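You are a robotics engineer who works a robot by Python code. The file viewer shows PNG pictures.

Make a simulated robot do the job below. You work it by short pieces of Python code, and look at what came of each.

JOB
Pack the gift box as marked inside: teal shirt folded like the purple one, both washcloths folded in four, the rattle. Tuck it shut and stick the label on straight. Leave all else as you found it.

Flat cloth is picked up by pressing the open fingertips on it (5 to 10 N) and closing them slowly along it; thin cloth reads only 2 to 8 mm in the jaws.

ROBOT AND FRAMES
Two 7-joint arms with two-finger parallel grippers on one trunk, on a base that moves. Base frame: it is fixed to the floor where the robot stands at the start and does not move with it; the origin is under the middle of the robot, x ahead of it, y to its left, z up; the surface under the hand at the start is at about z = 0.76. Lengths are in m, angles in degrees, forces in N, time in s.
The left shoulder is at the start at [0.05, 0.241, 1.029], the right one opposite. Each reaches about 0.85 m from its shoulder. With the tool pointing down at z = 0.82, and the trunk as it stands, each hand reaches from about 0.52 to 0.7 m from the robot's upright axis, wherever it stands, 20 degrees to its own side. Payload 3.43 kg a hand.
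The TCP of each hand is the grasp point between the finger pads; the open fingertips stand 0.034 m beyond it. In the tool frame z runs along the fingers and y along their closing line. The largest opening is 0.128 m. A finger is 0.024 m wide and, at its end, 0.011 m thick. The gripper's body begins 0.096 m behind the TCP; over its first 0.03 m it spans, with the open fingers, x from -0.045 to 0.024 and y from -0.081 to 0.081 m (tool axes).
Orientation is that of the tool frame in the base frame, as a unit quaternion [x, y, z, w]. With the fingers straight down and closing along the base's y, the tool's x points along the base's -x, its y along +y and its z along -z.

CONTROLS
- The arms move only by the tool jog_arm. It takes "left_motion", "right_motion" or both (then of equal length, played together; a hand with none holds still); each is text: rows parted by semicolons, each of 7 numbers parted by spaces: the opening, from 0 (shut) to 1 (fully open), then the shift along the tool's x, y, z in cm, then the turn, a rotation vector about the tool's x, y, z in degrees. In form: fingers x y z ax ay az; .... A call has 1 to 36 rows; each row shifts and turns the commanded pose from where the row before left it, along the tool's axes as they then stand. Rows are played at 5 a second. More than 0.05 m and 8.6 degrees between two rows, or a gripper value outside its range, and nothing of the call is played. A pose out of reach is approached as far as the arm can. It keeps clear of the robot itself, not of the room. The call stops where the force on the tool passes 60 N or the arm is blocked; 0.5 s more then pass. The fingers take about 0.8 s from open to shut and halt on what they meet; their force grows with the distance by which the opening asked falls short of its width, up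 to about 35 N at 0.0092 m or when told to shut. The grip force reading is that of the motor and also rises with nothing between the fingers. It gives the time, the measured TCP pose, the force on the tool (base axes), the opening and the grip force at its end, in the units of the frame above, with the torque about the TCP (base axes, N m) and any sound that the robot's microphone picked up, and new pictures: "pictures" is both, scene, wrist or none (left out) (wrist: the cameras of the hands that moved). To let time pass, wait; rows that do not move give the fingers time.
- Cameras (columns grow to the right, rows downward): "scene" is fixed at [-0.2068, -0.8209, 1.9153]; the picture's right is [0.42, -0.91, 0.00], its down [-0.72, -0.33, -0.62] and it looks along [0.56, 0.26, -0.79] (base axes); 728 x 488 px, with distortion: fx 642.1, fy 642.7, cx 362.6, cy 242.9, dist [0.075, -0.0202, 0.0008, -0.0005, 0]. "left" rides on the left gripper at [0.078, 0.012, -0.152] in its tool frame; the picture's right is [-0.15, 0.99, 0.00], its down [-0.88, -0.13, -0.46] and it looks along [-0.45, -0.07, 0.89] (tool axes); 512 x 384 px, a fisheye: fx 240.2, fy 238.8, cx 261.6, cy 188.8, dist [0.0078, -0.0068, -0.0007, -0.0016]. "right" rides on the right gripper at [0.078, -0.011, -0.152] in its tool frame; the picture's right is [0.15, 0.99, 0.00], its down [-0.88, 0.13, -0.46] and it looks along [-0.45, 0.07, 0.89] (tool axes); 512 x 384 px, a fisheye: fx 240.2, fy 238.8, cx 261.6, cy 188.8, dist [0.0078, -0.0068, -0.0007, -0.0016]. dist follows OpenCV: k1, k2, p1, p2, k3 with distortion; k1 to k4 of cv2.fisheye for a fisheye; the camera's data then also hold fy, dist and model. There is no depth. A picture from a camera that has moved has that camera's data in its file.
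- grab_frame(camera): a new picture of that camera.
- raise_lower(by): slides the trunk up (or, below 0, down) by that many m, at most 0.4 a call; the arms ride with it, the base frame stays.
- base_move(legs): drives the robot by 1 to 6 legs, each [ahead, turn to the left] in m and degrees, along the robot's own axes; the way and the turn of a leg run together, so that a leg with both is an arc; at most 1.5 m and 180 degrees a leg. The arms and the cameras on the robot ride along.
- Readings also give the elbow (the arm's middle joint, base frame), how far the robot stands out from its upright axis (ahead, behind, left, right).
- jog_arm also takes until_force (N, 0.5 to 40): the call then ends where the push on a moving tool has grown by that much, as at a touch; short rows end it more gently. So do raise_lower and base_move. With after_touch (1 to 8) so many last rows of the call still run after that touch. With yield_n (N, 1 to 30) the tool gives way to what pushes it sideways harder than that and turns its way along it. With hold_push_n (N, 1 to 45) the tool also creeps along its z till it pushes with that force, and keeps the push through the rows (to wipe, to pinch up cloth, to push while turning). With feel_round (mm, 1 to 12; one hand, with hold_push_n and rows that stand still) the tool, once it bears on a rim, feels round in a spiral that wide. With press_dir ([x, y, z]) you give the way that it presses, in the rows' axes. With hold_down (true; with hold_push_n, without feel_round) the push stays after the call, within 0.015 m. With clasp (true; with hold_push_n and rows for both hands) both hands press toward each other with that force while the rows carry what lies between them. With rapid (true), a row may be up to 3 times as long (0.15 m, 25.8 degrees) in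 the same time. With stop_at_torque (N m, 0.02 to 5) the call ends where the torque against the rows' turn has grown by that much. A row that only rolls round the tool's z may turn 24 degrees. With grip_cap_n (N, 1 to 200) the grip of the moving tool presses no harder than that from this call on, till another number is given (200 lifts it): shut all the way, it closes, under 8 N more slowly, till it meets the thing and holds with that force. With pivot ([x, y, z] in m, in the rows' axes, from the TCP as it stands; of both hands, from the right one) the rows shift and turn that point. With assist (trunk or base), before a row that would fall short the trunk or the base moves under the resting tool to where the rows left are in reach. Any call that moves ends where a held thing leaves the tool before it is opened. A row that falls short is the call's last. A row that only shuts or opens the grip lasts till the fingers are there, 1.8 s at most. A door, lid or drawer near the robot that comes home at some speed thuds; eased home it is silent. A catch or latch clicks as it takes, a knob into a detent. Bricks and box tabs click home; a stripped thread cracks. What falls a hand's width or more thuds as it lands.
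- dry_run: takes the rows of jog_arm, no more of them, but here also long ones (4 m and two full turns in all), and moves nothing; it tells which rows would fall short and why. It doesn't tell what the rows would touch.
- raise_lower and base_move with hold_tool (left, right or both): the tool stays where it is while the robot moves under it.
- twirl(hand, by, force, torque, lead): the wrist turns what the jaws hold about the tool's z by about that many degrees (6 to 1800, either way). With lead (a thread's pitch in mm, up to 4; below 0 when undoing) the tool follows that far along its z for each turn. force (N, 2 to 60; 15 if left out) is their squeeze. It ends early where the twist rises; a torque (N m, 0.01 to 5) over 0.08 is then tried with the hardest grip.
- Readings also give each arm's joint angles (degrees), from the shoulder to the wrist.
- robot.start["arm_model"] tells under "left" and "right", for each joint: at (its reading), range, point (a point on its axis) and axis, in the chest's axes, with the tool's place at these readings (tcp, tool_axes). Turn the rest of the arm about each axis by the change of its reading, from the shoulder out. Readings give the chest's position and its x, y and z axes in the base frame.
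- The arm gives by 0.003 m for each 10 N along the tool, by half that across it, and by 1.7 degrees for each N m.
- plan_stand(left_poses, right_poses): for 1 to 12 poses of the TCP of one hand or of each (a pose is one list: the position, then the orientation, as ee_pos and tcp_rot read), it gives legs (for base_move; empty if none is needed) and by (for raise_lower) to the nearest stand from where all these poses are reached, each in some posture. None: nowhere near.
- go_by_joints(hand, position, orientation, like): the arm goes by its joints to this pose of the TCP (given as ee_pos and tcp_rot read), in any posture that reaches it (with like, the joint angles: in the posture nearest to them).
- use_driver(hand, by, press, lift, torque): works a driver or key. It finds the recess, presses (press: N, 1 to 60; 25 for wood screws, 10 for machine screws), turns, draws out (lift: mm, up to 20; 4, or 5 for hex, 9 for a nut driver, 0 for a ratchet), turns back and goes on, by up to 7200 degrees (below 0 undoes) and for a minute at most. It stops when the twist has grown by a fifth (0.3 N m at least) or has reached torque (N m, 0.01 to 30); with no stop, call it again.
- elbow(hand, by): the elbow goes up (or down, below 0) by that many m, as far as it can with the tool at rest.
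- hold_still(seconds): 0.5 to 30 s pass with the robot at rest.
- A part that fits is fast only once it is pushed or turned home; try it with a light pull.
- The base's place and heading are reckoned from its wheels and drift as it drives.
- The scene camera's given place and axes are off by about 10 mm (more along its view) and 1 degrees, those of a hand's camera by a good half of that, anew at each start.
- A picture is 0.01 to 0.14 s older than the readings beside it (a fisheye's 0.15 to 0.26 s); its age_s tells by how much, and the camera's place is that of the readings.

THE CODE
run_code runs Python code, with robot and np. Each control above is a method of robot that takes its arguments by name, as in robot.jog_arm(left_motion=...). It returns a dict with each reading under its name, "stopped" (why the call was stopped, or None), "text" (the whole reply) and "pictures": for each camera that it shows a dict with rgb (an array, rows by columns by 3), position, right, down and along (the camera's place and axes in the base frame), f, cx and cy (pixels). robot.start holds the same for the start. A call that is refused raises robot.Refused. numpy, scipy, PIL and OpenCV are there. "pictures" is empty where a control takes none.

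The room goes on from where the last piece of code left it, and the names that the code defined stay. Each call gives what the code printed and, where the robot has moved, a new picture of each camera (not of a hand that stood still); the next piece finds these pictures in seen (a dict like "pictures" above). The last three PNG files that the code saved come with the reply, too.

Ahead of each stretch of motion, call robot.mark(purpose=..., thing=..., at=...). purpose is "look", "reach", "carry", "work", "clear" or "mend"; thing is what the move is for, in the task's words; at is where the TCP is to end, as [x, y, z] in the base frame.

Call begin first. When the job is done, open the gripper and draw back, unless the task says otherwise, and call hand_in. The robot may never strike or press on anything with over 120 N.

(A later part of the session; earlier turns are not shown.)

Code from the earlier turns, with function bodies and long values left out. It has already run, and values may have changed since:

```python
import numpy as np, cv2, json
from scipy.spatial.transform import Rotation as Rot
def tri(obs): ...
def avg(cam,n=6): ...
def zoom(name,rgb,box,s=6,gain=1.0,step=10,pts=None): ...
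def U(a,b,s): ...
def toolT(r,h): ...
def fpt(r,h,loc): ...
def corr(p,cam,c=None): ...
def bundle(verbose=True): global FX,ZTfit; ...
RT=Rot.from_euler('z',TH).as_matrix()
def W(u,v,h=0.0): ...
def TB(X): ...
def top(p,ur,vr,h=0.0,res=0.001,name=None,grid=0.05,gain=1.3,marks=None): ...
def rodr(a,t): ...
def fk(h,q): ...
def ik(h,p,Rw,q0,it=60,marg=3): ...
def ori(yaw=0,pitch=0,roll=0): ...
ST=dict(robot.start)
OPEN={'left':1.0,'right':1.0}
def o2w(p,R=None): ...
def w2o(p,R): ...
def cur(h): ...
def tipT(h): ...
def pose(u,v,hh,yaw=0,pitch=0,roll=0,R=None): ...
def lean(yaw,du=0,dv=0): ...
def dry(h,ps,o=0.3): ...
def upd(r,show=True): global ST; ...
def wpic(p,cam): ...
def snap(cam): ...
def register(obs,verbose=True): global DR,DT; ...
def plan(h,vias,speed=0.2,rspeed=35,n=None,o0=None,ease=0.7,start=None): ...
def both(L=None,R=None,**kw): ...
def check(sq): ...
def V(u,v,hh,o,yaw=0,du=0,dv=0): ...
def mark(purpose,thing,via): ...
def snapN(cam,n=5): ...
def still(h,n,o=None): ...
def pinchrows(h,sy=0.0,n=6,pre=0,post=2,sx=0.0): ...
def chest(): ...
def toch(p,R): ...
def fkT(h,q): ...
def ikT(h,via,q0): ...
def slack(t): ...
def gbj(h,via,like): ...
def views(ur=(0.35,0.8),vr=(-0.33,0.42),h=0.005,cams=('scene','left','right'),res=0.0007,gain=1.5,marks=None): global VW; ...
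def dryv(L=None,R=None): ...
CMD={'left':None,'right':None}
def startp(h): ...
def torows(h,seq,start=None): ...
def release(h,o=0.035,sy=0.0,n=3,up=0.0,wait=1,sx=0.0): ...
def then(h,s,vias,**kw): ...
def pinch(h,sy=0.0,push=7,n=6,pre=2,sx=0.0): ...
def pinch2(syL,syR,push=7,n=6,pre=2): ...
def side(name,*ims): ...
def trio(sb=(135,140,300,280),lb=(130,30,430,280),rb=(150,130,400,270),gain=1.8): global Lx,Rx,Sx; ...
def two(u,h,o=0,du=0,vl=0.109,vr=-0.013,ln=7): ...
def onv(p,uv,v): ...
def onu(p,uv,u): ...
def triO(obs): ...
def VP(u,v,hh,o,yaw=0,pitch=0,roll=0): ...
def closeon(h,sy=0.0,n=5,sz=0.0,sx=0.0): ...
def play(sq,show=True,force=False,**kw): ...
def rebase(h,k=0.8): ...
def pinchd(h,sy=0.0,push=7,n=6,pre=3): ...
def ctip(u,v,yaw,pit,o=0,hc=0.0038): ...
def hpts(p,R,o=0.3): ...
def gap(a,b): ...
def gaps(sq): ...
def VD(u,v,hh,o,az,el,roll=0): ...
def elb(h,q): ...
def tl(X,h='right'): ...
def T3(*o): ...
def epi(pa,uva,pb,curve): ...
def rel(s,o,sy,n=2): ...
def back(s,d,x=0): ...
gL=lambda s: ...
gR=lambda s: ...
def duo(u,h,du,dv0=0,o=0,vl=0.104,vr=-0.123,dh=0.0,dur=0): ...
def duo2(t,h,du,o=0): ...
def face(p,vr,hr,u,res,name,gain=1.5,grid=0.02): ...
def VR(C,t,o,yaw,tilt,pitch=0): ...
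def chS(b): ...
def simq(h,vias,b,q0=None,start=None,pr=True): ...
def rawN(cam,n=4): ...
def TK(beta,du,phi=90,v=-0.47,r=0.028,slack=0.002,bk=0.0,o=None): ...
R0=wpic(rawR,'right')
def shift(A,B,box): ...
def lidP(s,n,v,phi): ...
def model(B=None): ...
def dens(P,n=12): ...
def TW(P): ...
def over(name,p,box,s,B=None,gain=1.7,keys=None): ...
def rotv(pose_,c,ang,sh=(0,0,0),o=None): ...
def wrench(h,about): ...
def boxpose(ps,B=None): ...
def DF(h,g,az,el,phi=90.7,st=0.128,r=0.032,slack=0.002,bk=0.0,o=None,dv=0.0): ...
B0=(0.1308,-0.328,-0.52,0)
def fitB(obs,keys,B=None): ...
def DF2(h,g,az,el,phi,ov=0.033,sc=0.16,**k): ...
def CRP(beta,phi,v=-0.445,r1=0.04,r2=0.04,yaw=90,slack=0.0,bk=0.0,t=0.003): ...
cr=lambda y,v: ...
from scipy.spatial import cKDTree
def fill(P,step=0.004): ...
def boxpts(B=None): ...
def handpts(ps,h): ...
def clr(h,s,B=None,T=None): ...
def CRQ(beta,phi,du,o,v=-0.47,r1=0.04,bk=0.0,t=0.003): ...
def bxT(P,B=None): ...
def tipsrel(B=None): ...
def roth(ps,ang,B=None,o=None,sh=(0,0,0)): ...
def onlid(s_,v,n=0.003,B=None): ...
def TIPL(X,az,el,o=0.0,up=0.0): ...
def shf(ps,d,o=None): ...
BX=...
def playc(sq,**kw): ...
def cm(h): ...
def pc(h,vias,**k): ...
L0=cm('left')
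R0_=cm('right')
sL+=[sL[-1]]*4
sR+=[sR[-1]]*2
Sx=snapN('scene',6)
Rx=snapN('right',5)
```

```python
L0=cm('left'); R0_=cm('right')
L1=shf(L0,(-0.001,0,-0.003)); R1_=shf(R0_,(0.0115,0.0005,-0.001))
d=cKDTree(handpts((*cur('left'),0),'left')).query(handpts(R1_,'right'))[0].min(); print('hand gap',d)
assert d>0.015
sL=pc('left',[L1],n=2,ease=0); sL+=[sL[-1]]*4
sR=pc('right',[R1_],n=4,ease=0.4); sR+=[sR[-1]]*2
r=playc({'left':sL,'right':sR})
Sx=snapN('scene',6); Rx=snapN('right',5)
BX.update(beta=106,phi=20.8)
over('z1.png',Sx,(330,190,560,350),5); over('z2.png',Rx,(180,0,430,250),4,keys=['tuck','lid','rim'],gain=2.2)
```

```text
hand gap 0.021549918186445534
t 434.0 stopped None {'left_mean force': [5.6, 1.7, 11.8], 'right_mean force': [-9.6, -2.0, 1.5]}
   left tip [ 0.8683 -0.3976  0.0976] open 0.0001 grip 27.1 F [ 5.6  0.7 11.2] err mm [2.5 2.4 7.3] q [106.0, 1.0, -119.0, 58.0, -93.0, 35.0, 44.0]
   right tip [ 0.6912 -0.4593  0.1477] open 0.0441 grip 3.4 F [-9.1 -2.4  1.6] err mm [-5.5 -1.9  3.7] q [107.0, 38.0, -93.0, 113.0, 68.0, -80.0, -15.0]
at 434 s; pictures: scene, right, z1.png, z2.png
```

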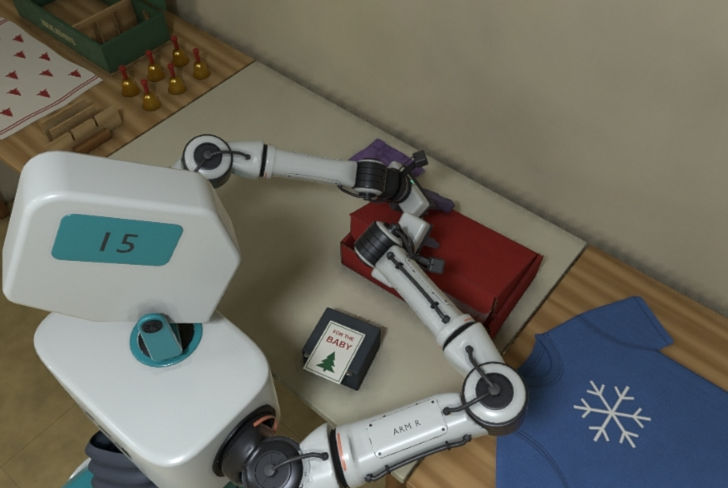

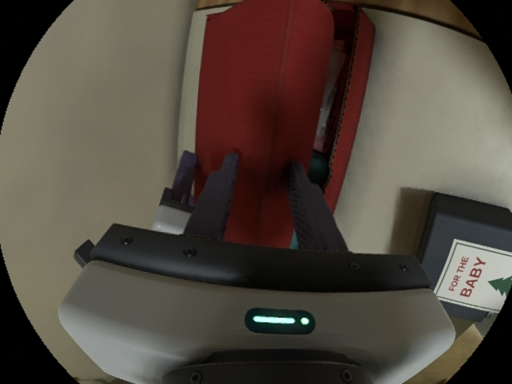

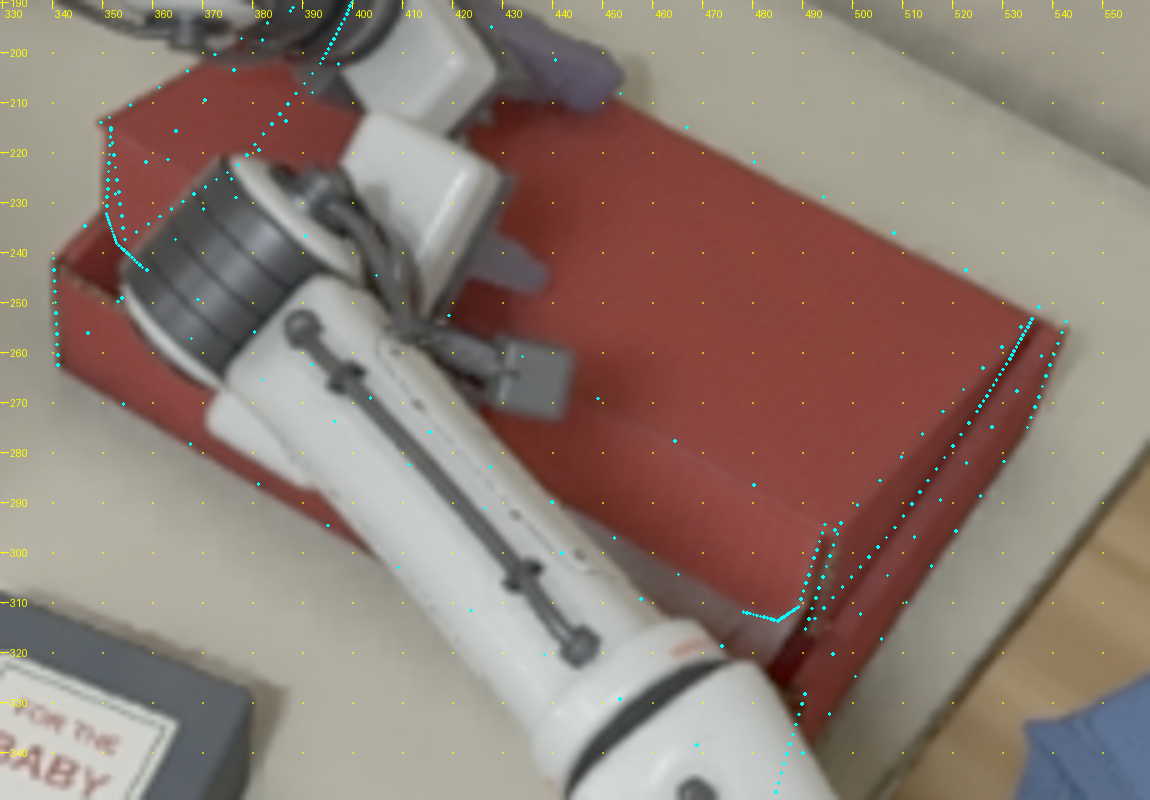

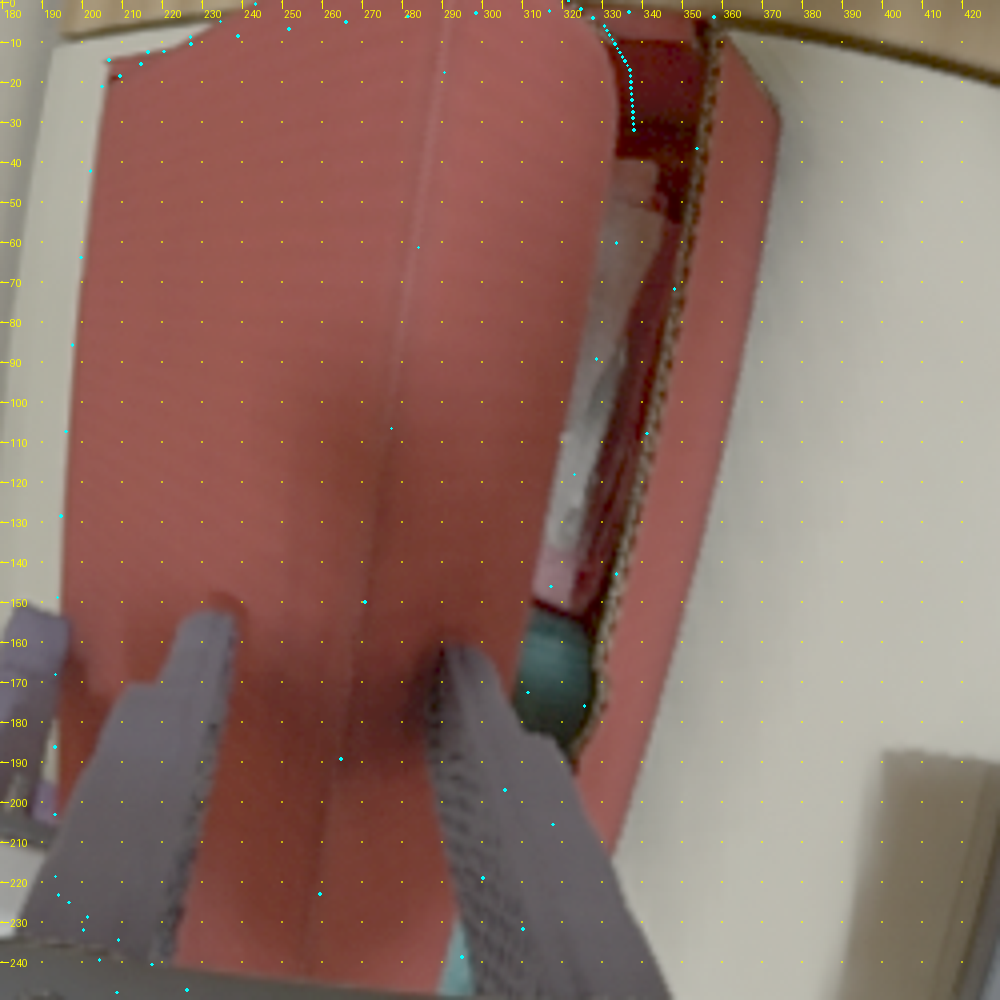

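```python
BX=fitB([(Sx,'rim',3,(543,255)),(Sx,'base',1,(341.3,262.7)),(Sx,'rim',1,(340.3,241.5)),(Sx,'lid',1,(348.8,213.7)),(Sx,'lid',2,(496,295)),(Rx,'base',2,(374.7,29.5)),(Rx,'tuck',(3,4),(332,45)),(Rx,'tuck',(3,4),(312.5,150)),(Rx,'lid',(1,2),(268.5,160)),(Rx,'lid',(1,2),(282,62))],['phi','x','y','th','beta']); print(tipsrel())
L0=cm('left'); R0_=cm('right')
vias=[roth(R0_,2.5),roth(R0_,5,sh=(-0.001,0,0)),roth(R0_,8,sh=(-0.005,0,0))]
sR=pc('right',vias,n=5,ease=0.4); sR+=[sR[-1]]*2
sL=pc('left',[shf(L0,(0,0,-0.002))],n=5,ease=0); sL+=[sL[-1]]*2
mark('work','gift box lid',roth(R0_,20))
r=playc({'left':sL,'right':sR})
Sx=snapN('scene',6); Rx=snapN('right',5)
BX.update(beta=100,phi=BX['phi']-8)
over('z1.png',Sx,(330,190,560,350),5); over('z2.png',Rx,(180,0,430,250),4,keys=['tuck','lid','rim'],gain=2.2)
```

```text
{'phi': 20.9439, 'x': 0.0252, 'y': 0.0014, 'th': 3.4747, 'beta': 108.7506} [-0.7 -1.6 -0.4 -0.5 -0.3 -0.6  0.7 -0.2  0.3 -0.3  0.9 -1.1  0.1 -0.1
  0.5 -0.7]
[[0.0254 0.0054]
 [0.025  0.0125]]
t 435.6 stopped None {'left_mean force': [4.2, 0.9, 11.7], 'right_mean force': [-6.1, -2.0, 1.3]}
   left tip [ 0.8673 -0.397   0.0949] open 0.0001 grip 27.5 F [ 3.6  1.6 12. ] err mm [1.6 2.9 6.7] q [106.0, 1.0, -119.0, 58.0, -93.0, 35.0, 44.0]
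   right tip [ 0.6805 -0.4587  0.1205] open 0.0432 grip 1.5 F [-6.4 -2.3  1.7] err mm [-4.4 -0.8  3. ] q [103.0, 41.0, -97.0, 124.0, 52.0, -80.0, -4.0]
at 436 s; pictures: scene, right, z1.png, z2.png
```

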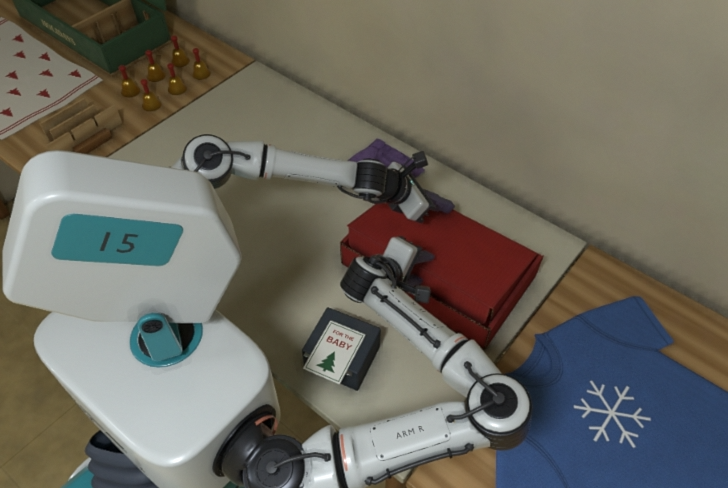

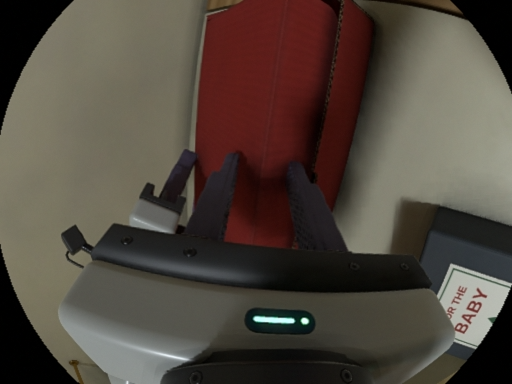

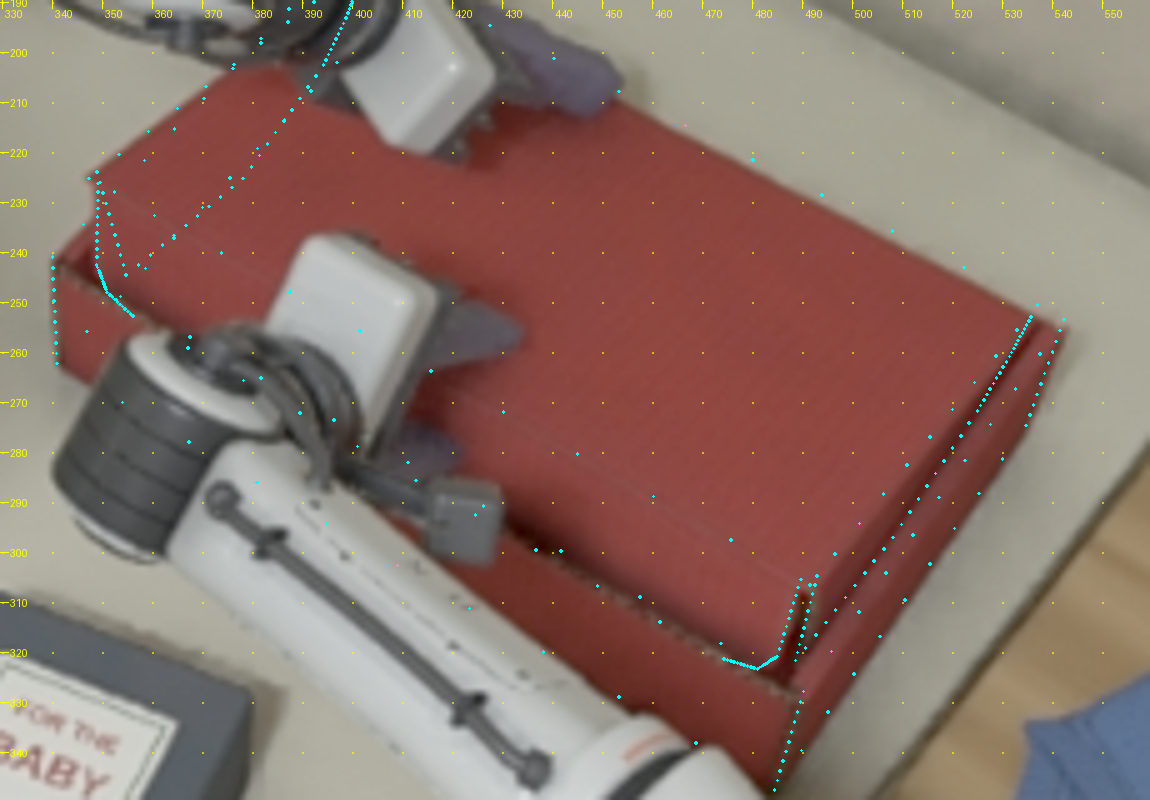

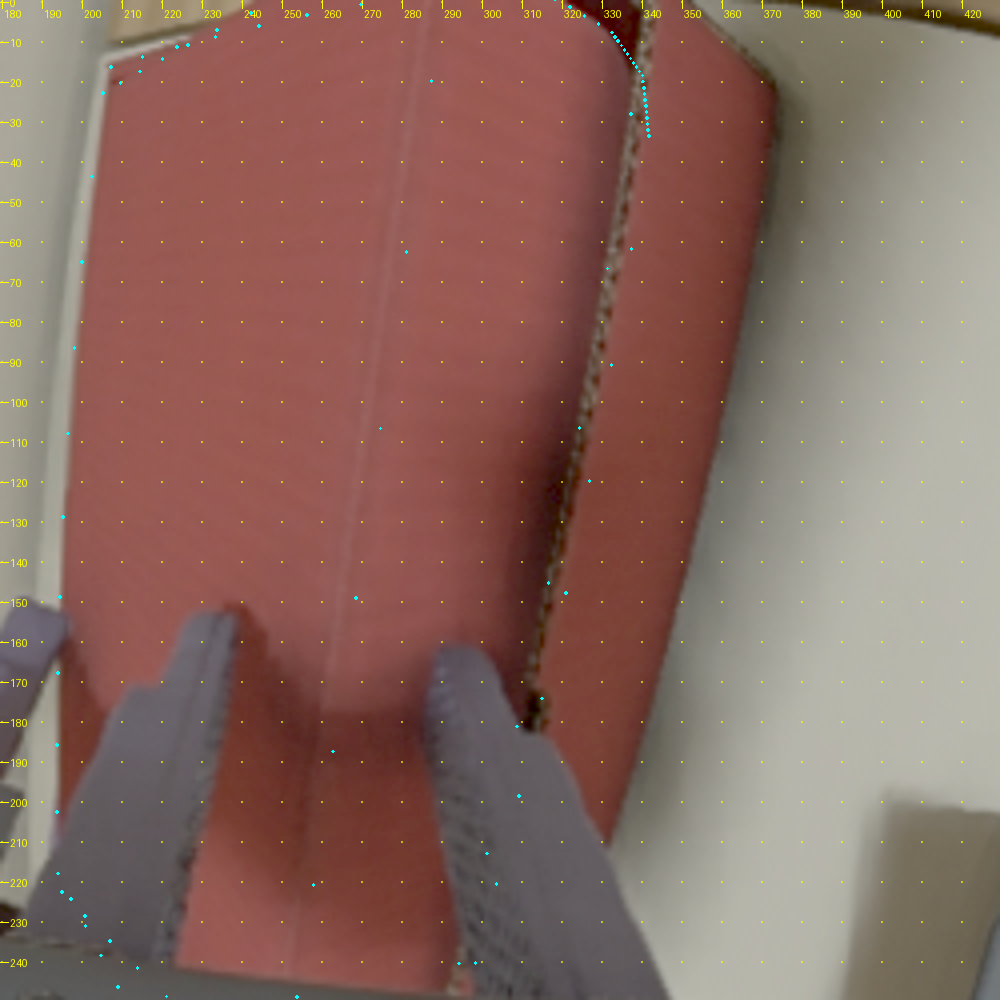

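```python
def UPF(ub,hh,du,o,v=-0.455):
    A=np.radians(du); return boxpose(V(ub-o/2*np.cos(A),v,hh-o/2*np.sin(A),o,90,du))
p,R=cur('right'); print(TB(p+R@[0,-ST['right_opening']/2,0.034]),np.degrees(np.arccos(-R[2,2])))
vias=[UPF(0.669,0.124,46,0.054),UPF(0.667,0.104,40,0.065),UPF(0.666,0.088,35,0.066),UPF(0.666,0.070,35,0.066)]
s=pc('right',vias,n=8,ease=0)
Bc=dict(BX); Bc.update(phi=0,beta=90); clr('right',s[3:7],Bc)
mark('work','gift box lid',UPF(0.666,0.082,35,0.066))
r=playc({'right':s},until_force=14)
print(wrench('left',(0.883,-0.444,0.081)),{k:v for k,v in r.items() if 'sound' in k or 'heard' in k}); print(r['text'][:300])
Sx=snapN('scene',6); Rx=snapN('right',5)
BX.update(beta=90,phi=0)
over('z1.png',Sx,(330,190,560,360),5,keys=['lid','rim','base']); over('z2.png',Rx,(150,0,430,250),4,keys=['lid','rim'],gain=2.2)
```

```text
[[ 0.69507371 -0.45820984  0.13639442]] 47.55684452361936
lid [23, 17, 11, 2]
tuck [22, 24, 27, 22]
gl [171, 170, 170, 169]
gr [149, 149, 148, 148]
walls [17, 19, 22, 23]
disp [52, 50, 48, 43]
table [55, 51, 46, 39]
t 438.9 stopped None {}
   right tip [ 0.6645 -0.461   0.0588] open 0.0665 grip 2.9 F [-0.1 -0.7  8. ] err mm [-1.1 -0.8  7.4] q [100.0, 40.0, -99.0, 119.0, 60.0, -76.0, -10.0]
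(array([-0.1,  0.2,  6.8]), array([0.29, 0.18, 0.03])) {}
time: 438.9
left_ee_pos: [0.697, -0.6034, 0.8717]
left_tcp_rot: [0.858, -0.321, 0.376, 0.139]
left_wrist_force: [0.0, 0.2, 6.8]
left_wrist_torque: [-0.1, -0.08, 0.04]
left_opening: 0.0001
left_grasp_force: 27.4
left_joint angles: [105.5, 1.1, -119.0, 58.2, -92.4, 35.1, 43.5]
left_elbow: [0.4313, -0.
at 439 s; pictures: scene, right, left, z1.png, z2.png
```

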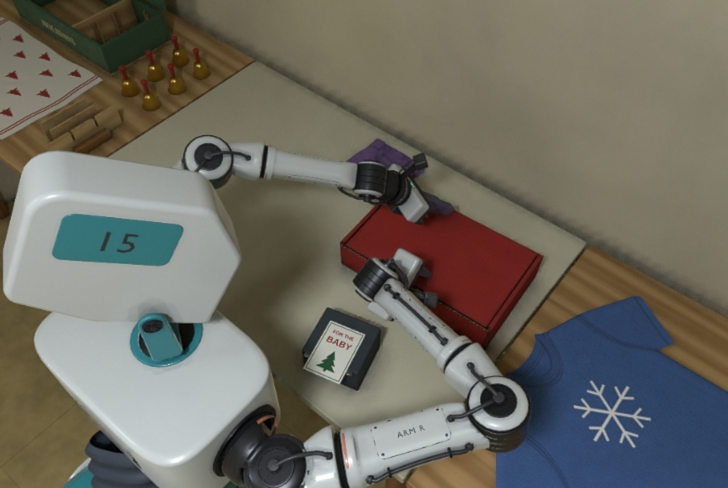

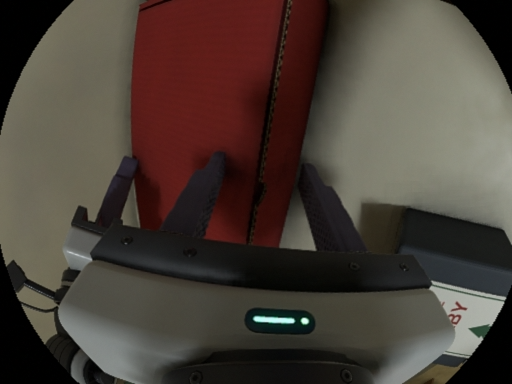

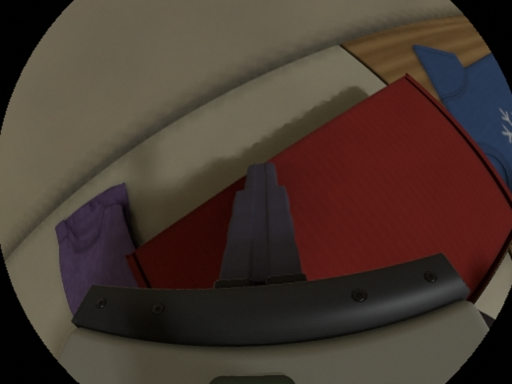

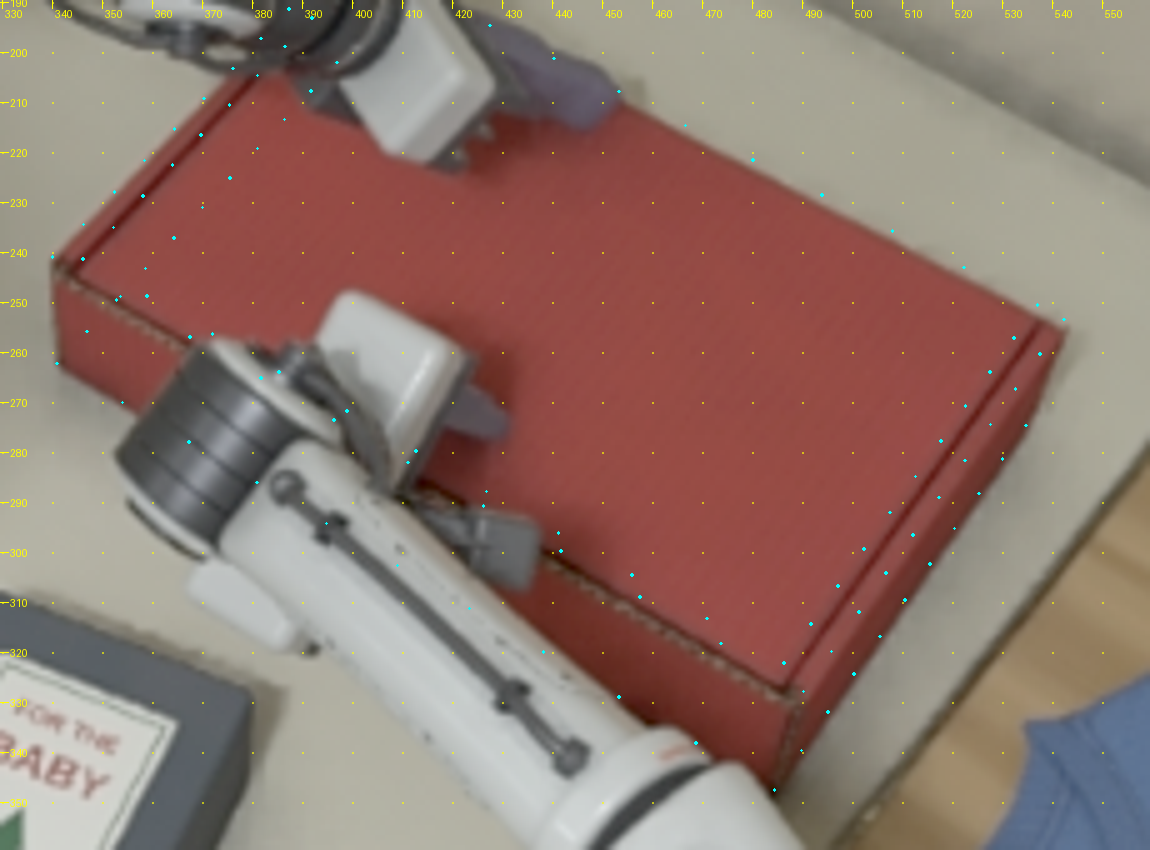

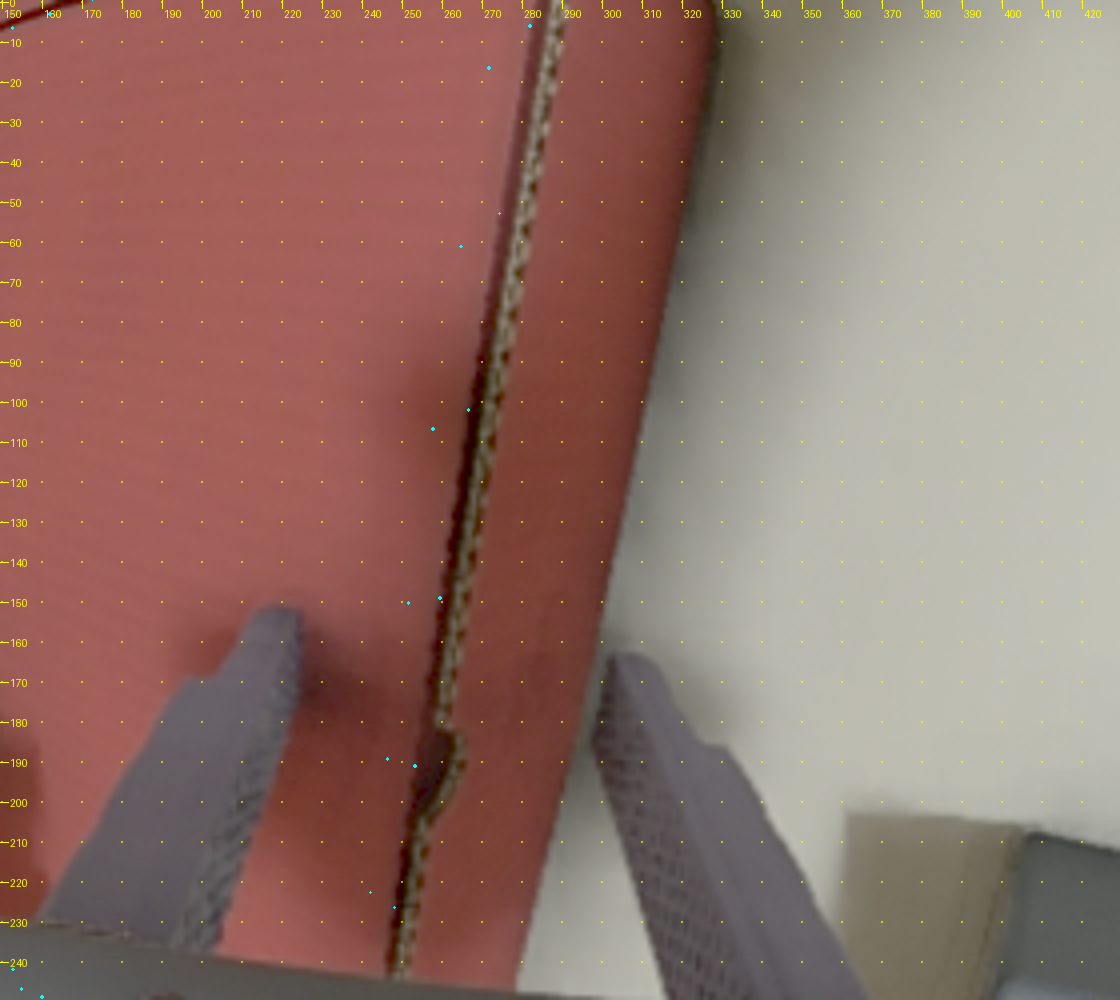

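```python
LA=14.8; LN=np.array([0.389,-0.446,0.0715])
def LG(N,ang,obl,tilt,o,along=0.013,lat=0.0,up=0.0,bk=0.0):
    "flat pinch on a label whose near edge's middle is N, heading ang; fingers obl deg off its axis; tilt: far end down"
    Rl=RT@Rot.from_euler('z',ang,degrees=True).as_matrix()@Rot.from_euler('y',tilt,degrees=True).as_matrix()
    R=Rl@RT.T@VD(0,0,0,0,obl,0,90)[1]
    X=W(*N)+Rl@np.array([along,lat,0])+[0,0,up]-bk*R[:,2]
    return (X-0.034*R[:,2],R,o/0.128)
for lift in(0,0.1,0.16):
  for obl in(30,42):
    print('lift',lift,'obl',obl); b=(0.1308,-0.328,-0.52,lift)
    simq('right',[V(0.62,-0.52,0.17+lift,0.05,95,45),VD(0.47,-0.53,0.15+lift/2,0.04,45,20,90),LG(LN,LA,obl,0,0.03,bk=0.05,up=0.03),LG(LN,LA,obl,0,0.03,bk=0.04),LG(LN,LA,obl,0,0.0),LG(LN,LA,obl,20,0.0,up=0.06)],b)
def o2(ps): p,R=w2o(ps[0],ps[1]); return np.r_[p,Rot.from_matrix(R).as_quat()].round(4).tolist()
for obl in(0,30,42):
    print(obl,robot.plan_stand(right_poses=[o2(LG(LN,LA,obl,0,0.03,bk=0.04)),o2(LG(LN,LA,obl,0,0))])['text'])
```

```text
lift 0 obl 30
right [ 0.62 -0.52  0.17] [113  54 -92 135  66 -84 -14] e 0.0 elbow [ 0.36 -0.81  0.34] wrist [ 0.43 -0.52  0.36]
right [ 0.47 -0.53  0.15] [ 127  125 -122  141  121  -47 -134] e 0.0572 elbow [ 0.05 -0.83  0.16] wrist [ 0.33 -0.75  0.23]
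right [ 0.366 -0.478  0.102] [ 122  144 -144  141  131  -49 -169] e 0.0935 elbow [-0.02 -0.76  0.12] wrist [ 0.28 -0.73  0.12]
right [ 0.373 -0.471  0.072] [ 119  144 -144  141  130  -49 -169] e 0.0921 elbow [-0.03 -0.76  0.13] wrist [ 0.27 -0.73  0.11]
right [ 0.402 -0.443  0.072] [ 121  144 -144  141  130  -49 -169] e 0.0965 elbow [-0.02 -0.76  0.13] wrist [ 0.28 -0.73  0.11]
right [ 0.401 -0.443  0.127] [ 125  136 -144  141  129  -44 -158] e 0.1088 elbow [ 0.01 -0.79  0.13] wrist [ 0.3  -0.73  0.13]
lift 0 obl 42
right [ 0.62 -0.52  0.17] [113  54 -92 135  66 -84 -14] e 0.0 elbow [ 0.36 -0.81  0.34] wrist [ 0.43 -0.52  0.36]
right [ 0.47 -0.53  0.15] [ 127  125 -122  141  121  -47 -134] e 0.0572 elbow [ 0.05 -0.83  0.16] wrist [ 0.33 -0.75  0.23]
right [ 0.374 -0.485  0.102] [ 124  144 -143  141  133  -56 -169] e 0.0509 elbow [-0.02 -0.76  0.12] wrist [ 0.28 -0.73  0.12]
right [ 0.38  -0.476  0.072] [ 122  144 -144  141  129  -55 -169] e 0.0553 elbow [-0.02 -0.76  0.12] wrist [ 0.28 -0.73  0.12]
right [ 0.402 -0.443  0.072] [ 124  144 -144  141  129  -55 -169] e 0.0677 elbow [-0.02 -0.76  0.12] wrist [ 0.28 -0.73  0.12]
right [ 0.401 -0.443  0.127] [ 125  125 -144  141  135  -44 -154] e 0.0704 elbow [ 0.05 -0.83  0.16] wrist [ 0.33 -0.72  0.15]
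lift 0.1 obl 30
right [ 0.62 -0.52  0.27] [113  54 -92 135  66 -84 -14] e 0.0 elbow [ 0.36 -0.81  0.44] wrist [ 0.43 -0.52  0.46]
right [ 0.47 -0.53  0.2 ] [ 120  128 -132  141  120  -38 -147] e 0.058 elbow [ 0.03 -0.82  0.26] wrist [ 0.32 -0.74  0.27]
right [ 0.366 -0.478  0.102] [ 103  144 -144  141  120  -35 -169] e 0.1345 elbow [-0.06 -0.76  0.3 ] wrist [ 0.22 -0.73  0.19]
right [ 0.373 -0.471  0.072] [ 104  144 -144  141  119  -37 -169] e 0.1346 elbow [-0.06 -0.76  0.29] wrist [ 0.23 -0.73  0.19]
right [ 0.402 -0.443  0.072] [ 105  144 -144  141  119  -36 -169] e 0.149 elbow [-0.05 -0.76  0.29] wrist [ 0.23 -0.73  0.19]
right [ 0.401 -0.443  0.127] [ 111  144 -144  141  126  -46 -167] e 0.1078 elbow [-0.04 -0.76  0.26] wrist [ 0.25 -0.73  0.2 ]
lift 0.1 obl 42
right [ 0.62 -0.52  0.27] [113  54 -92 135  66 -84 -14] e 0.0 elbow [ 0.36 -0.81  0.44] wrist [ 0.43 -0.52  0.46]
right [ 0.47 -0.53  0.2 ] [ 120  128 -132  141  120  -38 -147] e 0.058 elbow [ 0.03 -0.82  0.26] wrist [ 0.32 -0.74  0.27]
right [ 0.374 -0.485  0.102] [ 116  144 -144  141  123  -52 -169] e 0.0866 elbow [-0.03 -0.76  0.24] wrist [ 0.26 -0.73  0.21]
right [ 0.38  -0.476  0.072] [ 115  144 -144  140  122  -52 -169] e 0.1054 elbow [-0.04 -0.76  0.25] wrist [ 0.26 -0.73  0.2 ]
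right [ 0.402 -0.443  0.072] [ 114  144 -144  141  121  -49 -169] e 0.1206 elbow [-0.04 -0.76  0.25] wrist [ 0.26 -0.73  0.2 ]
right [ 0.401 -0.443  0.127] [ 105  115 -144  141  140  -29 -169] e 0.0982 elbow [ 0.06 -0.85  0.32] wrist [ 0.3  -0.71  0.21]
lift 0.16 obl 30
right [ 0.62 -0.52  0.33] [113  54 -92 135  66 -84 -14] e 0.0 elbow [ 0.36 -0.81  0.5 ] wrist [ 0.43 -0.52  0.52]
right [ 0.47 -0.53  0.23] [ 117  128 -138  141  119  -31 -154] e 0.0582 elbow [ 0.02 -0.82  0.33] wrist [ 0.31 -0.73  0.31]
right [ 0.366 -0.478  0.102] [ 105  144 -144  141  119  -39 -169] e 0.1395 elbow [-0.06 -0.76  0.35] wrist [ 0.23 -0.73  0.25]
right [ 0.373 -0.471  0.072] [ 105  144 -144  141  118  -41 -169] e 0.1555 elbow [-0.05 -0.76  0.35] wrist [ 0.23 -0.73  0.25]
right [ 0.402 -0.443  0.072] [ 106  144 -144  141  117  -40 -169] e 0.1686 elbow [-0.05 -0.76  0.34] wrist [ 0.23 -0.73  0.25]
right [ 0.401 -0.443  0.127] [ 107  144 -144  141  122  -44 -166] e 0.1448 elbow [-0.05 -0.76  0.34] wrist [ 0.24 -0.73  0.25]
lift 0.16 obl 42
right [ 0.62 -0.52  0.33] [113  54 -92 135  66 -84 -14] e 0.0 elbow [ 0.36 -0.81  0.5 ] wrist [ 0.43 -0.52  0.52]
right [ 0.47 -0.53  0.23] [ 117  128 -138  141  119  -31 -154] e 0.0582 elbow [ 0.02 -0.82  0.33] wrist [ 0.31 -0.73  0.31]
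right [ 0.374 -0.485  0.102] [ 115  144 -144  138  120  -54 -169] e 0.1221 elbow [-0.04 -0.76  0.31] wrist [ 0.26 -0.74  0.25]
right [ 0.38  -0.476  0.072] [ 115  144 -144  137  119  -55 -169] e 0.1436 elbow [-0.04 -0.76  0.31] wrist [ 0.26 -0.75  0.25]
right [ 0.402 -0.443  0.072] [ 114  144 -144  140  118  -52 -169] e 0.1577 elbow [-0.04 -0.76  0.31] wrist [ 0.25 -0.73  0.26]
right [ 0.401 -0.443  0.127] [  73   85 -144  136   63   30 -106] e 0.13 elbow [ 0.21 -0.88  0.4 ] wrist [ 0.26 -0.67  0.2 ]
0 legs: [[0.0, 45.0], [0.1061, 0.0], [0.0, -45.0]]
by: 0.0
30 legs: []
by: 0.1
42 legs: []
by: 0.0
at 439 s; pictures: scene
```

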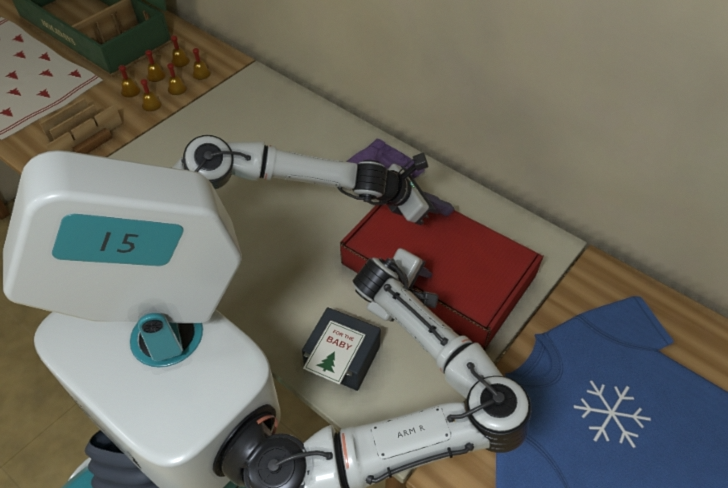

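```python
P0=corr(robot.start['pictures']['right'],'right'); P0['rgb']=robot.start['pictures']['right']['rgb']
top(P0,(-1.0,0.4),(-1.1,0.3),-0.758,0.002,'o1.png',grid=0.2)
top(R0,(-1.0,0.4),(-1.1,0.3),-0.758,0.002,'o2.png',grid=0.2)
for back_ in(0.30,0.36):
    b=(0.1308-back_,-0.328,-0.52,0); print('back',back_)
    q=simq('right',[V(0.66,-0.47,0.14,0.05,92,45),shf(LG(LN,LA,0,15,0.03,bk=0.04,up=0.06),(back_,0,0))],B0)
    q=simq('right',[LG(LN,LA,0,8,0.03,bk=0.04),LG(LN,LA,0,0,0.0),LG(LN,LA,0,10,0.0,up=0.08)],b,q)
    simq('right',[LG((0.716,-0.445,0.11),3.5,0,20,0.0)],B0,q)
```

```text
back 0.3
right [ 0.66 -0.47  0.14] [107  42 -95 126  59 -83  -6] e 0.0 elbow [ 0.41 -0.76  0.34] wrist [ 0.47 -0.47  0.33]
right [ 0.664 -0.453  0.138] [  92   54 -107  140    1  -70    6] e 0.0001 elbow [ 0.37 -0.81  0.27] wrist [ 0.41 -0.52  0.21]
right [ 0.363 -0.453  0.075] [  77   52 -114  133  -27  -71   16] e 0.0001 elbow [ 0.08 -0.8   0.21] wrist [ 0.1  -0.52  0.11]
right [ 0.402 -0.443  0.072] [  73   46 -113  122  -39  -70   23] e 0.0 elbow [ 0.09 -0.78  0.19] wrist [ 0.14 -0.51  0.07]
right [ 0.401 -0.443  0.149] [  90   51 -106  133   -5  -67    9] e 0.0001 elbow [ 0.09 -0.8   0.26] wrist [ 0.14 -0.51  0.2 ]
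right [ 0.728 -0.444  0.106] [  90   39 -104  124   10  -78    8] e 0.0 elbow [ 0.43 -0.75  0.26] wrist [ 0.47 -0.46  0.2 ]
back 0.36
right [ 0.66 -0.47  0.14] [107  42 -95 126  59 -83  -6] e 0.0 elbow [ 0.41 -0.76  0.34] wrist [ 0.47 -0.47  0.33]
right [ 0.724 -0.453  0.138] [  91   51 -104  128    4  -60    4] e 0.0001 elbow [ 0.39 -0.8   0.27] wrist [ 0.47 -0.52  0.21]
right [ 0.363 -0.453  0.075] [  77   49 -107  123  -23  -62   16] e 0.0001 elbow [ 0.03 -0.79  0.21] wrist [ 0.1  -0.52  0.11]
right [ 0.402 -0.443  0.072] [  72   43 -106  110  -36  -60   24] e 0.0 elbow [ 0.04 -0.77  0.19] wrist [ 0.14 -0.51  0.07]
right [ 0.401 -0.443  0.149] [  89   47 -103  120   -3  -57    7] e 0.0001 elbow [ 0.04 -0.79  0.26] wrist [ 0.14 -0.51  0.2 ]
right [ 0.728 -0.444  0.106] [  88   39 -102  124   10  -79    7] e 0.0 elbow [ 0.43 -0.75  0.25] wrist [ 0.47 -0.46  0.2 ]
at 439 s; pictures: o1.png, o2.png
```

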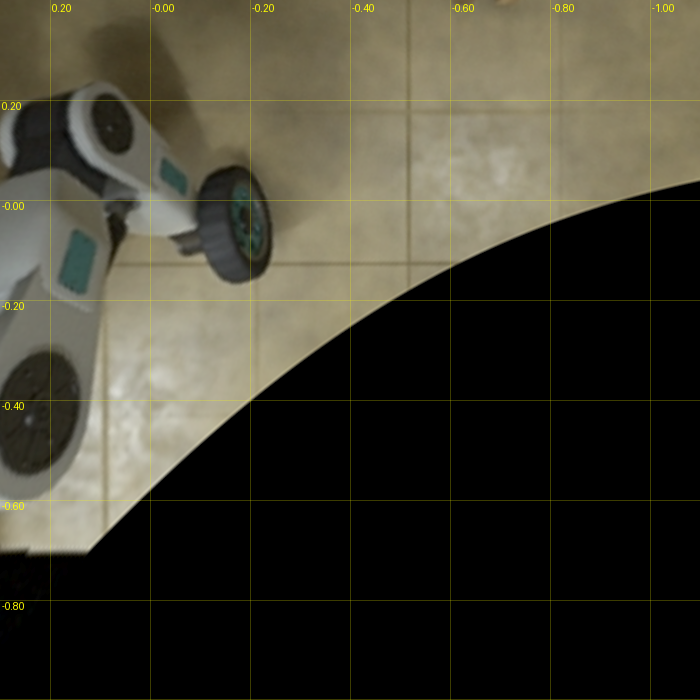

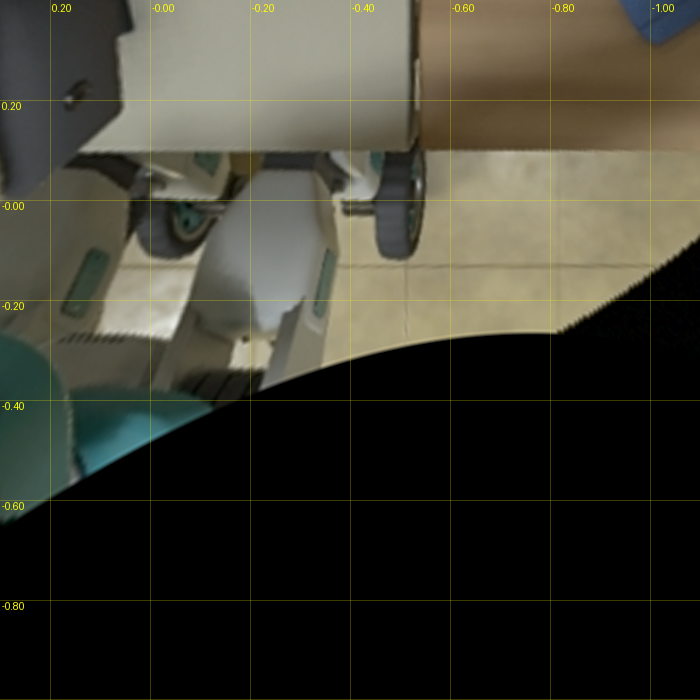

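```python
R0_=cm('right'); L0=cm('left')
pR=shf(LG(LN,LA,0,15,0.034,bk=0.04,up=0.075),(0.30,0,0)); pL=VD(0.77,-0.25,0.19,0,-22,40,0)
vR=[shf(R0_,(-0.003,0,0.05)),V(0.66,-0.458,0.14,0.05,94,50),pR]; vL=[shf(L0,(-0.005,0.004,0.045)),pL]
sR=pc('right',vR,speed=0.16,rspeed=35); sL=pc('left',vL,n=len(sR))
sq={'left':sL,'right':sR}; print(len(sR),gaps(sq)); BX.update(phi=-1.3); clr('right',sR)
mark('clear','gift box lid',pR)
r=playc(sq)
Sx=snapN('scene',6); Rx=snapN('right',4); Lx=snapN('left',4)
zoom('z1.png',Sx['rgb'],(325,160,560,360),5,1.7); zoom('z2.png',Lx['rgb'],(200,100,512,300),4,2.2)
```

```text
10 0.044
lid [5, 30, 33, 43, 45, 45, 45, 47, 49, 50]
tuck [24, 30, 33, 43, 45, 45, 45, 47, 49, 50]
gl [169, 173, 174, 175, 175, 174, 173, 172, 172, 172]
gr [148, 152, 153, 157, 157, 158, 159, 160, 162, 162]
walls [23, 25, 28, 38, 41, 41, 42, 44, 47, 48]
disp [42, 59, 71, 81, 84, 73, 61, 49, 39, 35]
table [38, 66, 86, 104, 112, 114, 117, 121, 111, 106]
t 442.1 stopped None {}
   left tip [ 0.7708 -0.2489  0.1908] open 0.0001 grip 26.8 F [-0.1  0.2  0.2] err mm [1.1 1.1 1.1] q [129.0, 32.0, -123.0, 101.0, -100.0, 40.0, 56.0]
   right tip [ 0.6616 -0.4528  0.1555] open 0.0339 grip 0.0 F [ 0.9 -0.4  0.6] err mm [-2.2 -0.2  2.1] q [96.0, 55.0, -106.0, 141.0, 6.0, -69.0, 5.0]
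at 442 s; pictures: scene, right, left, z1.png, z2.png
```

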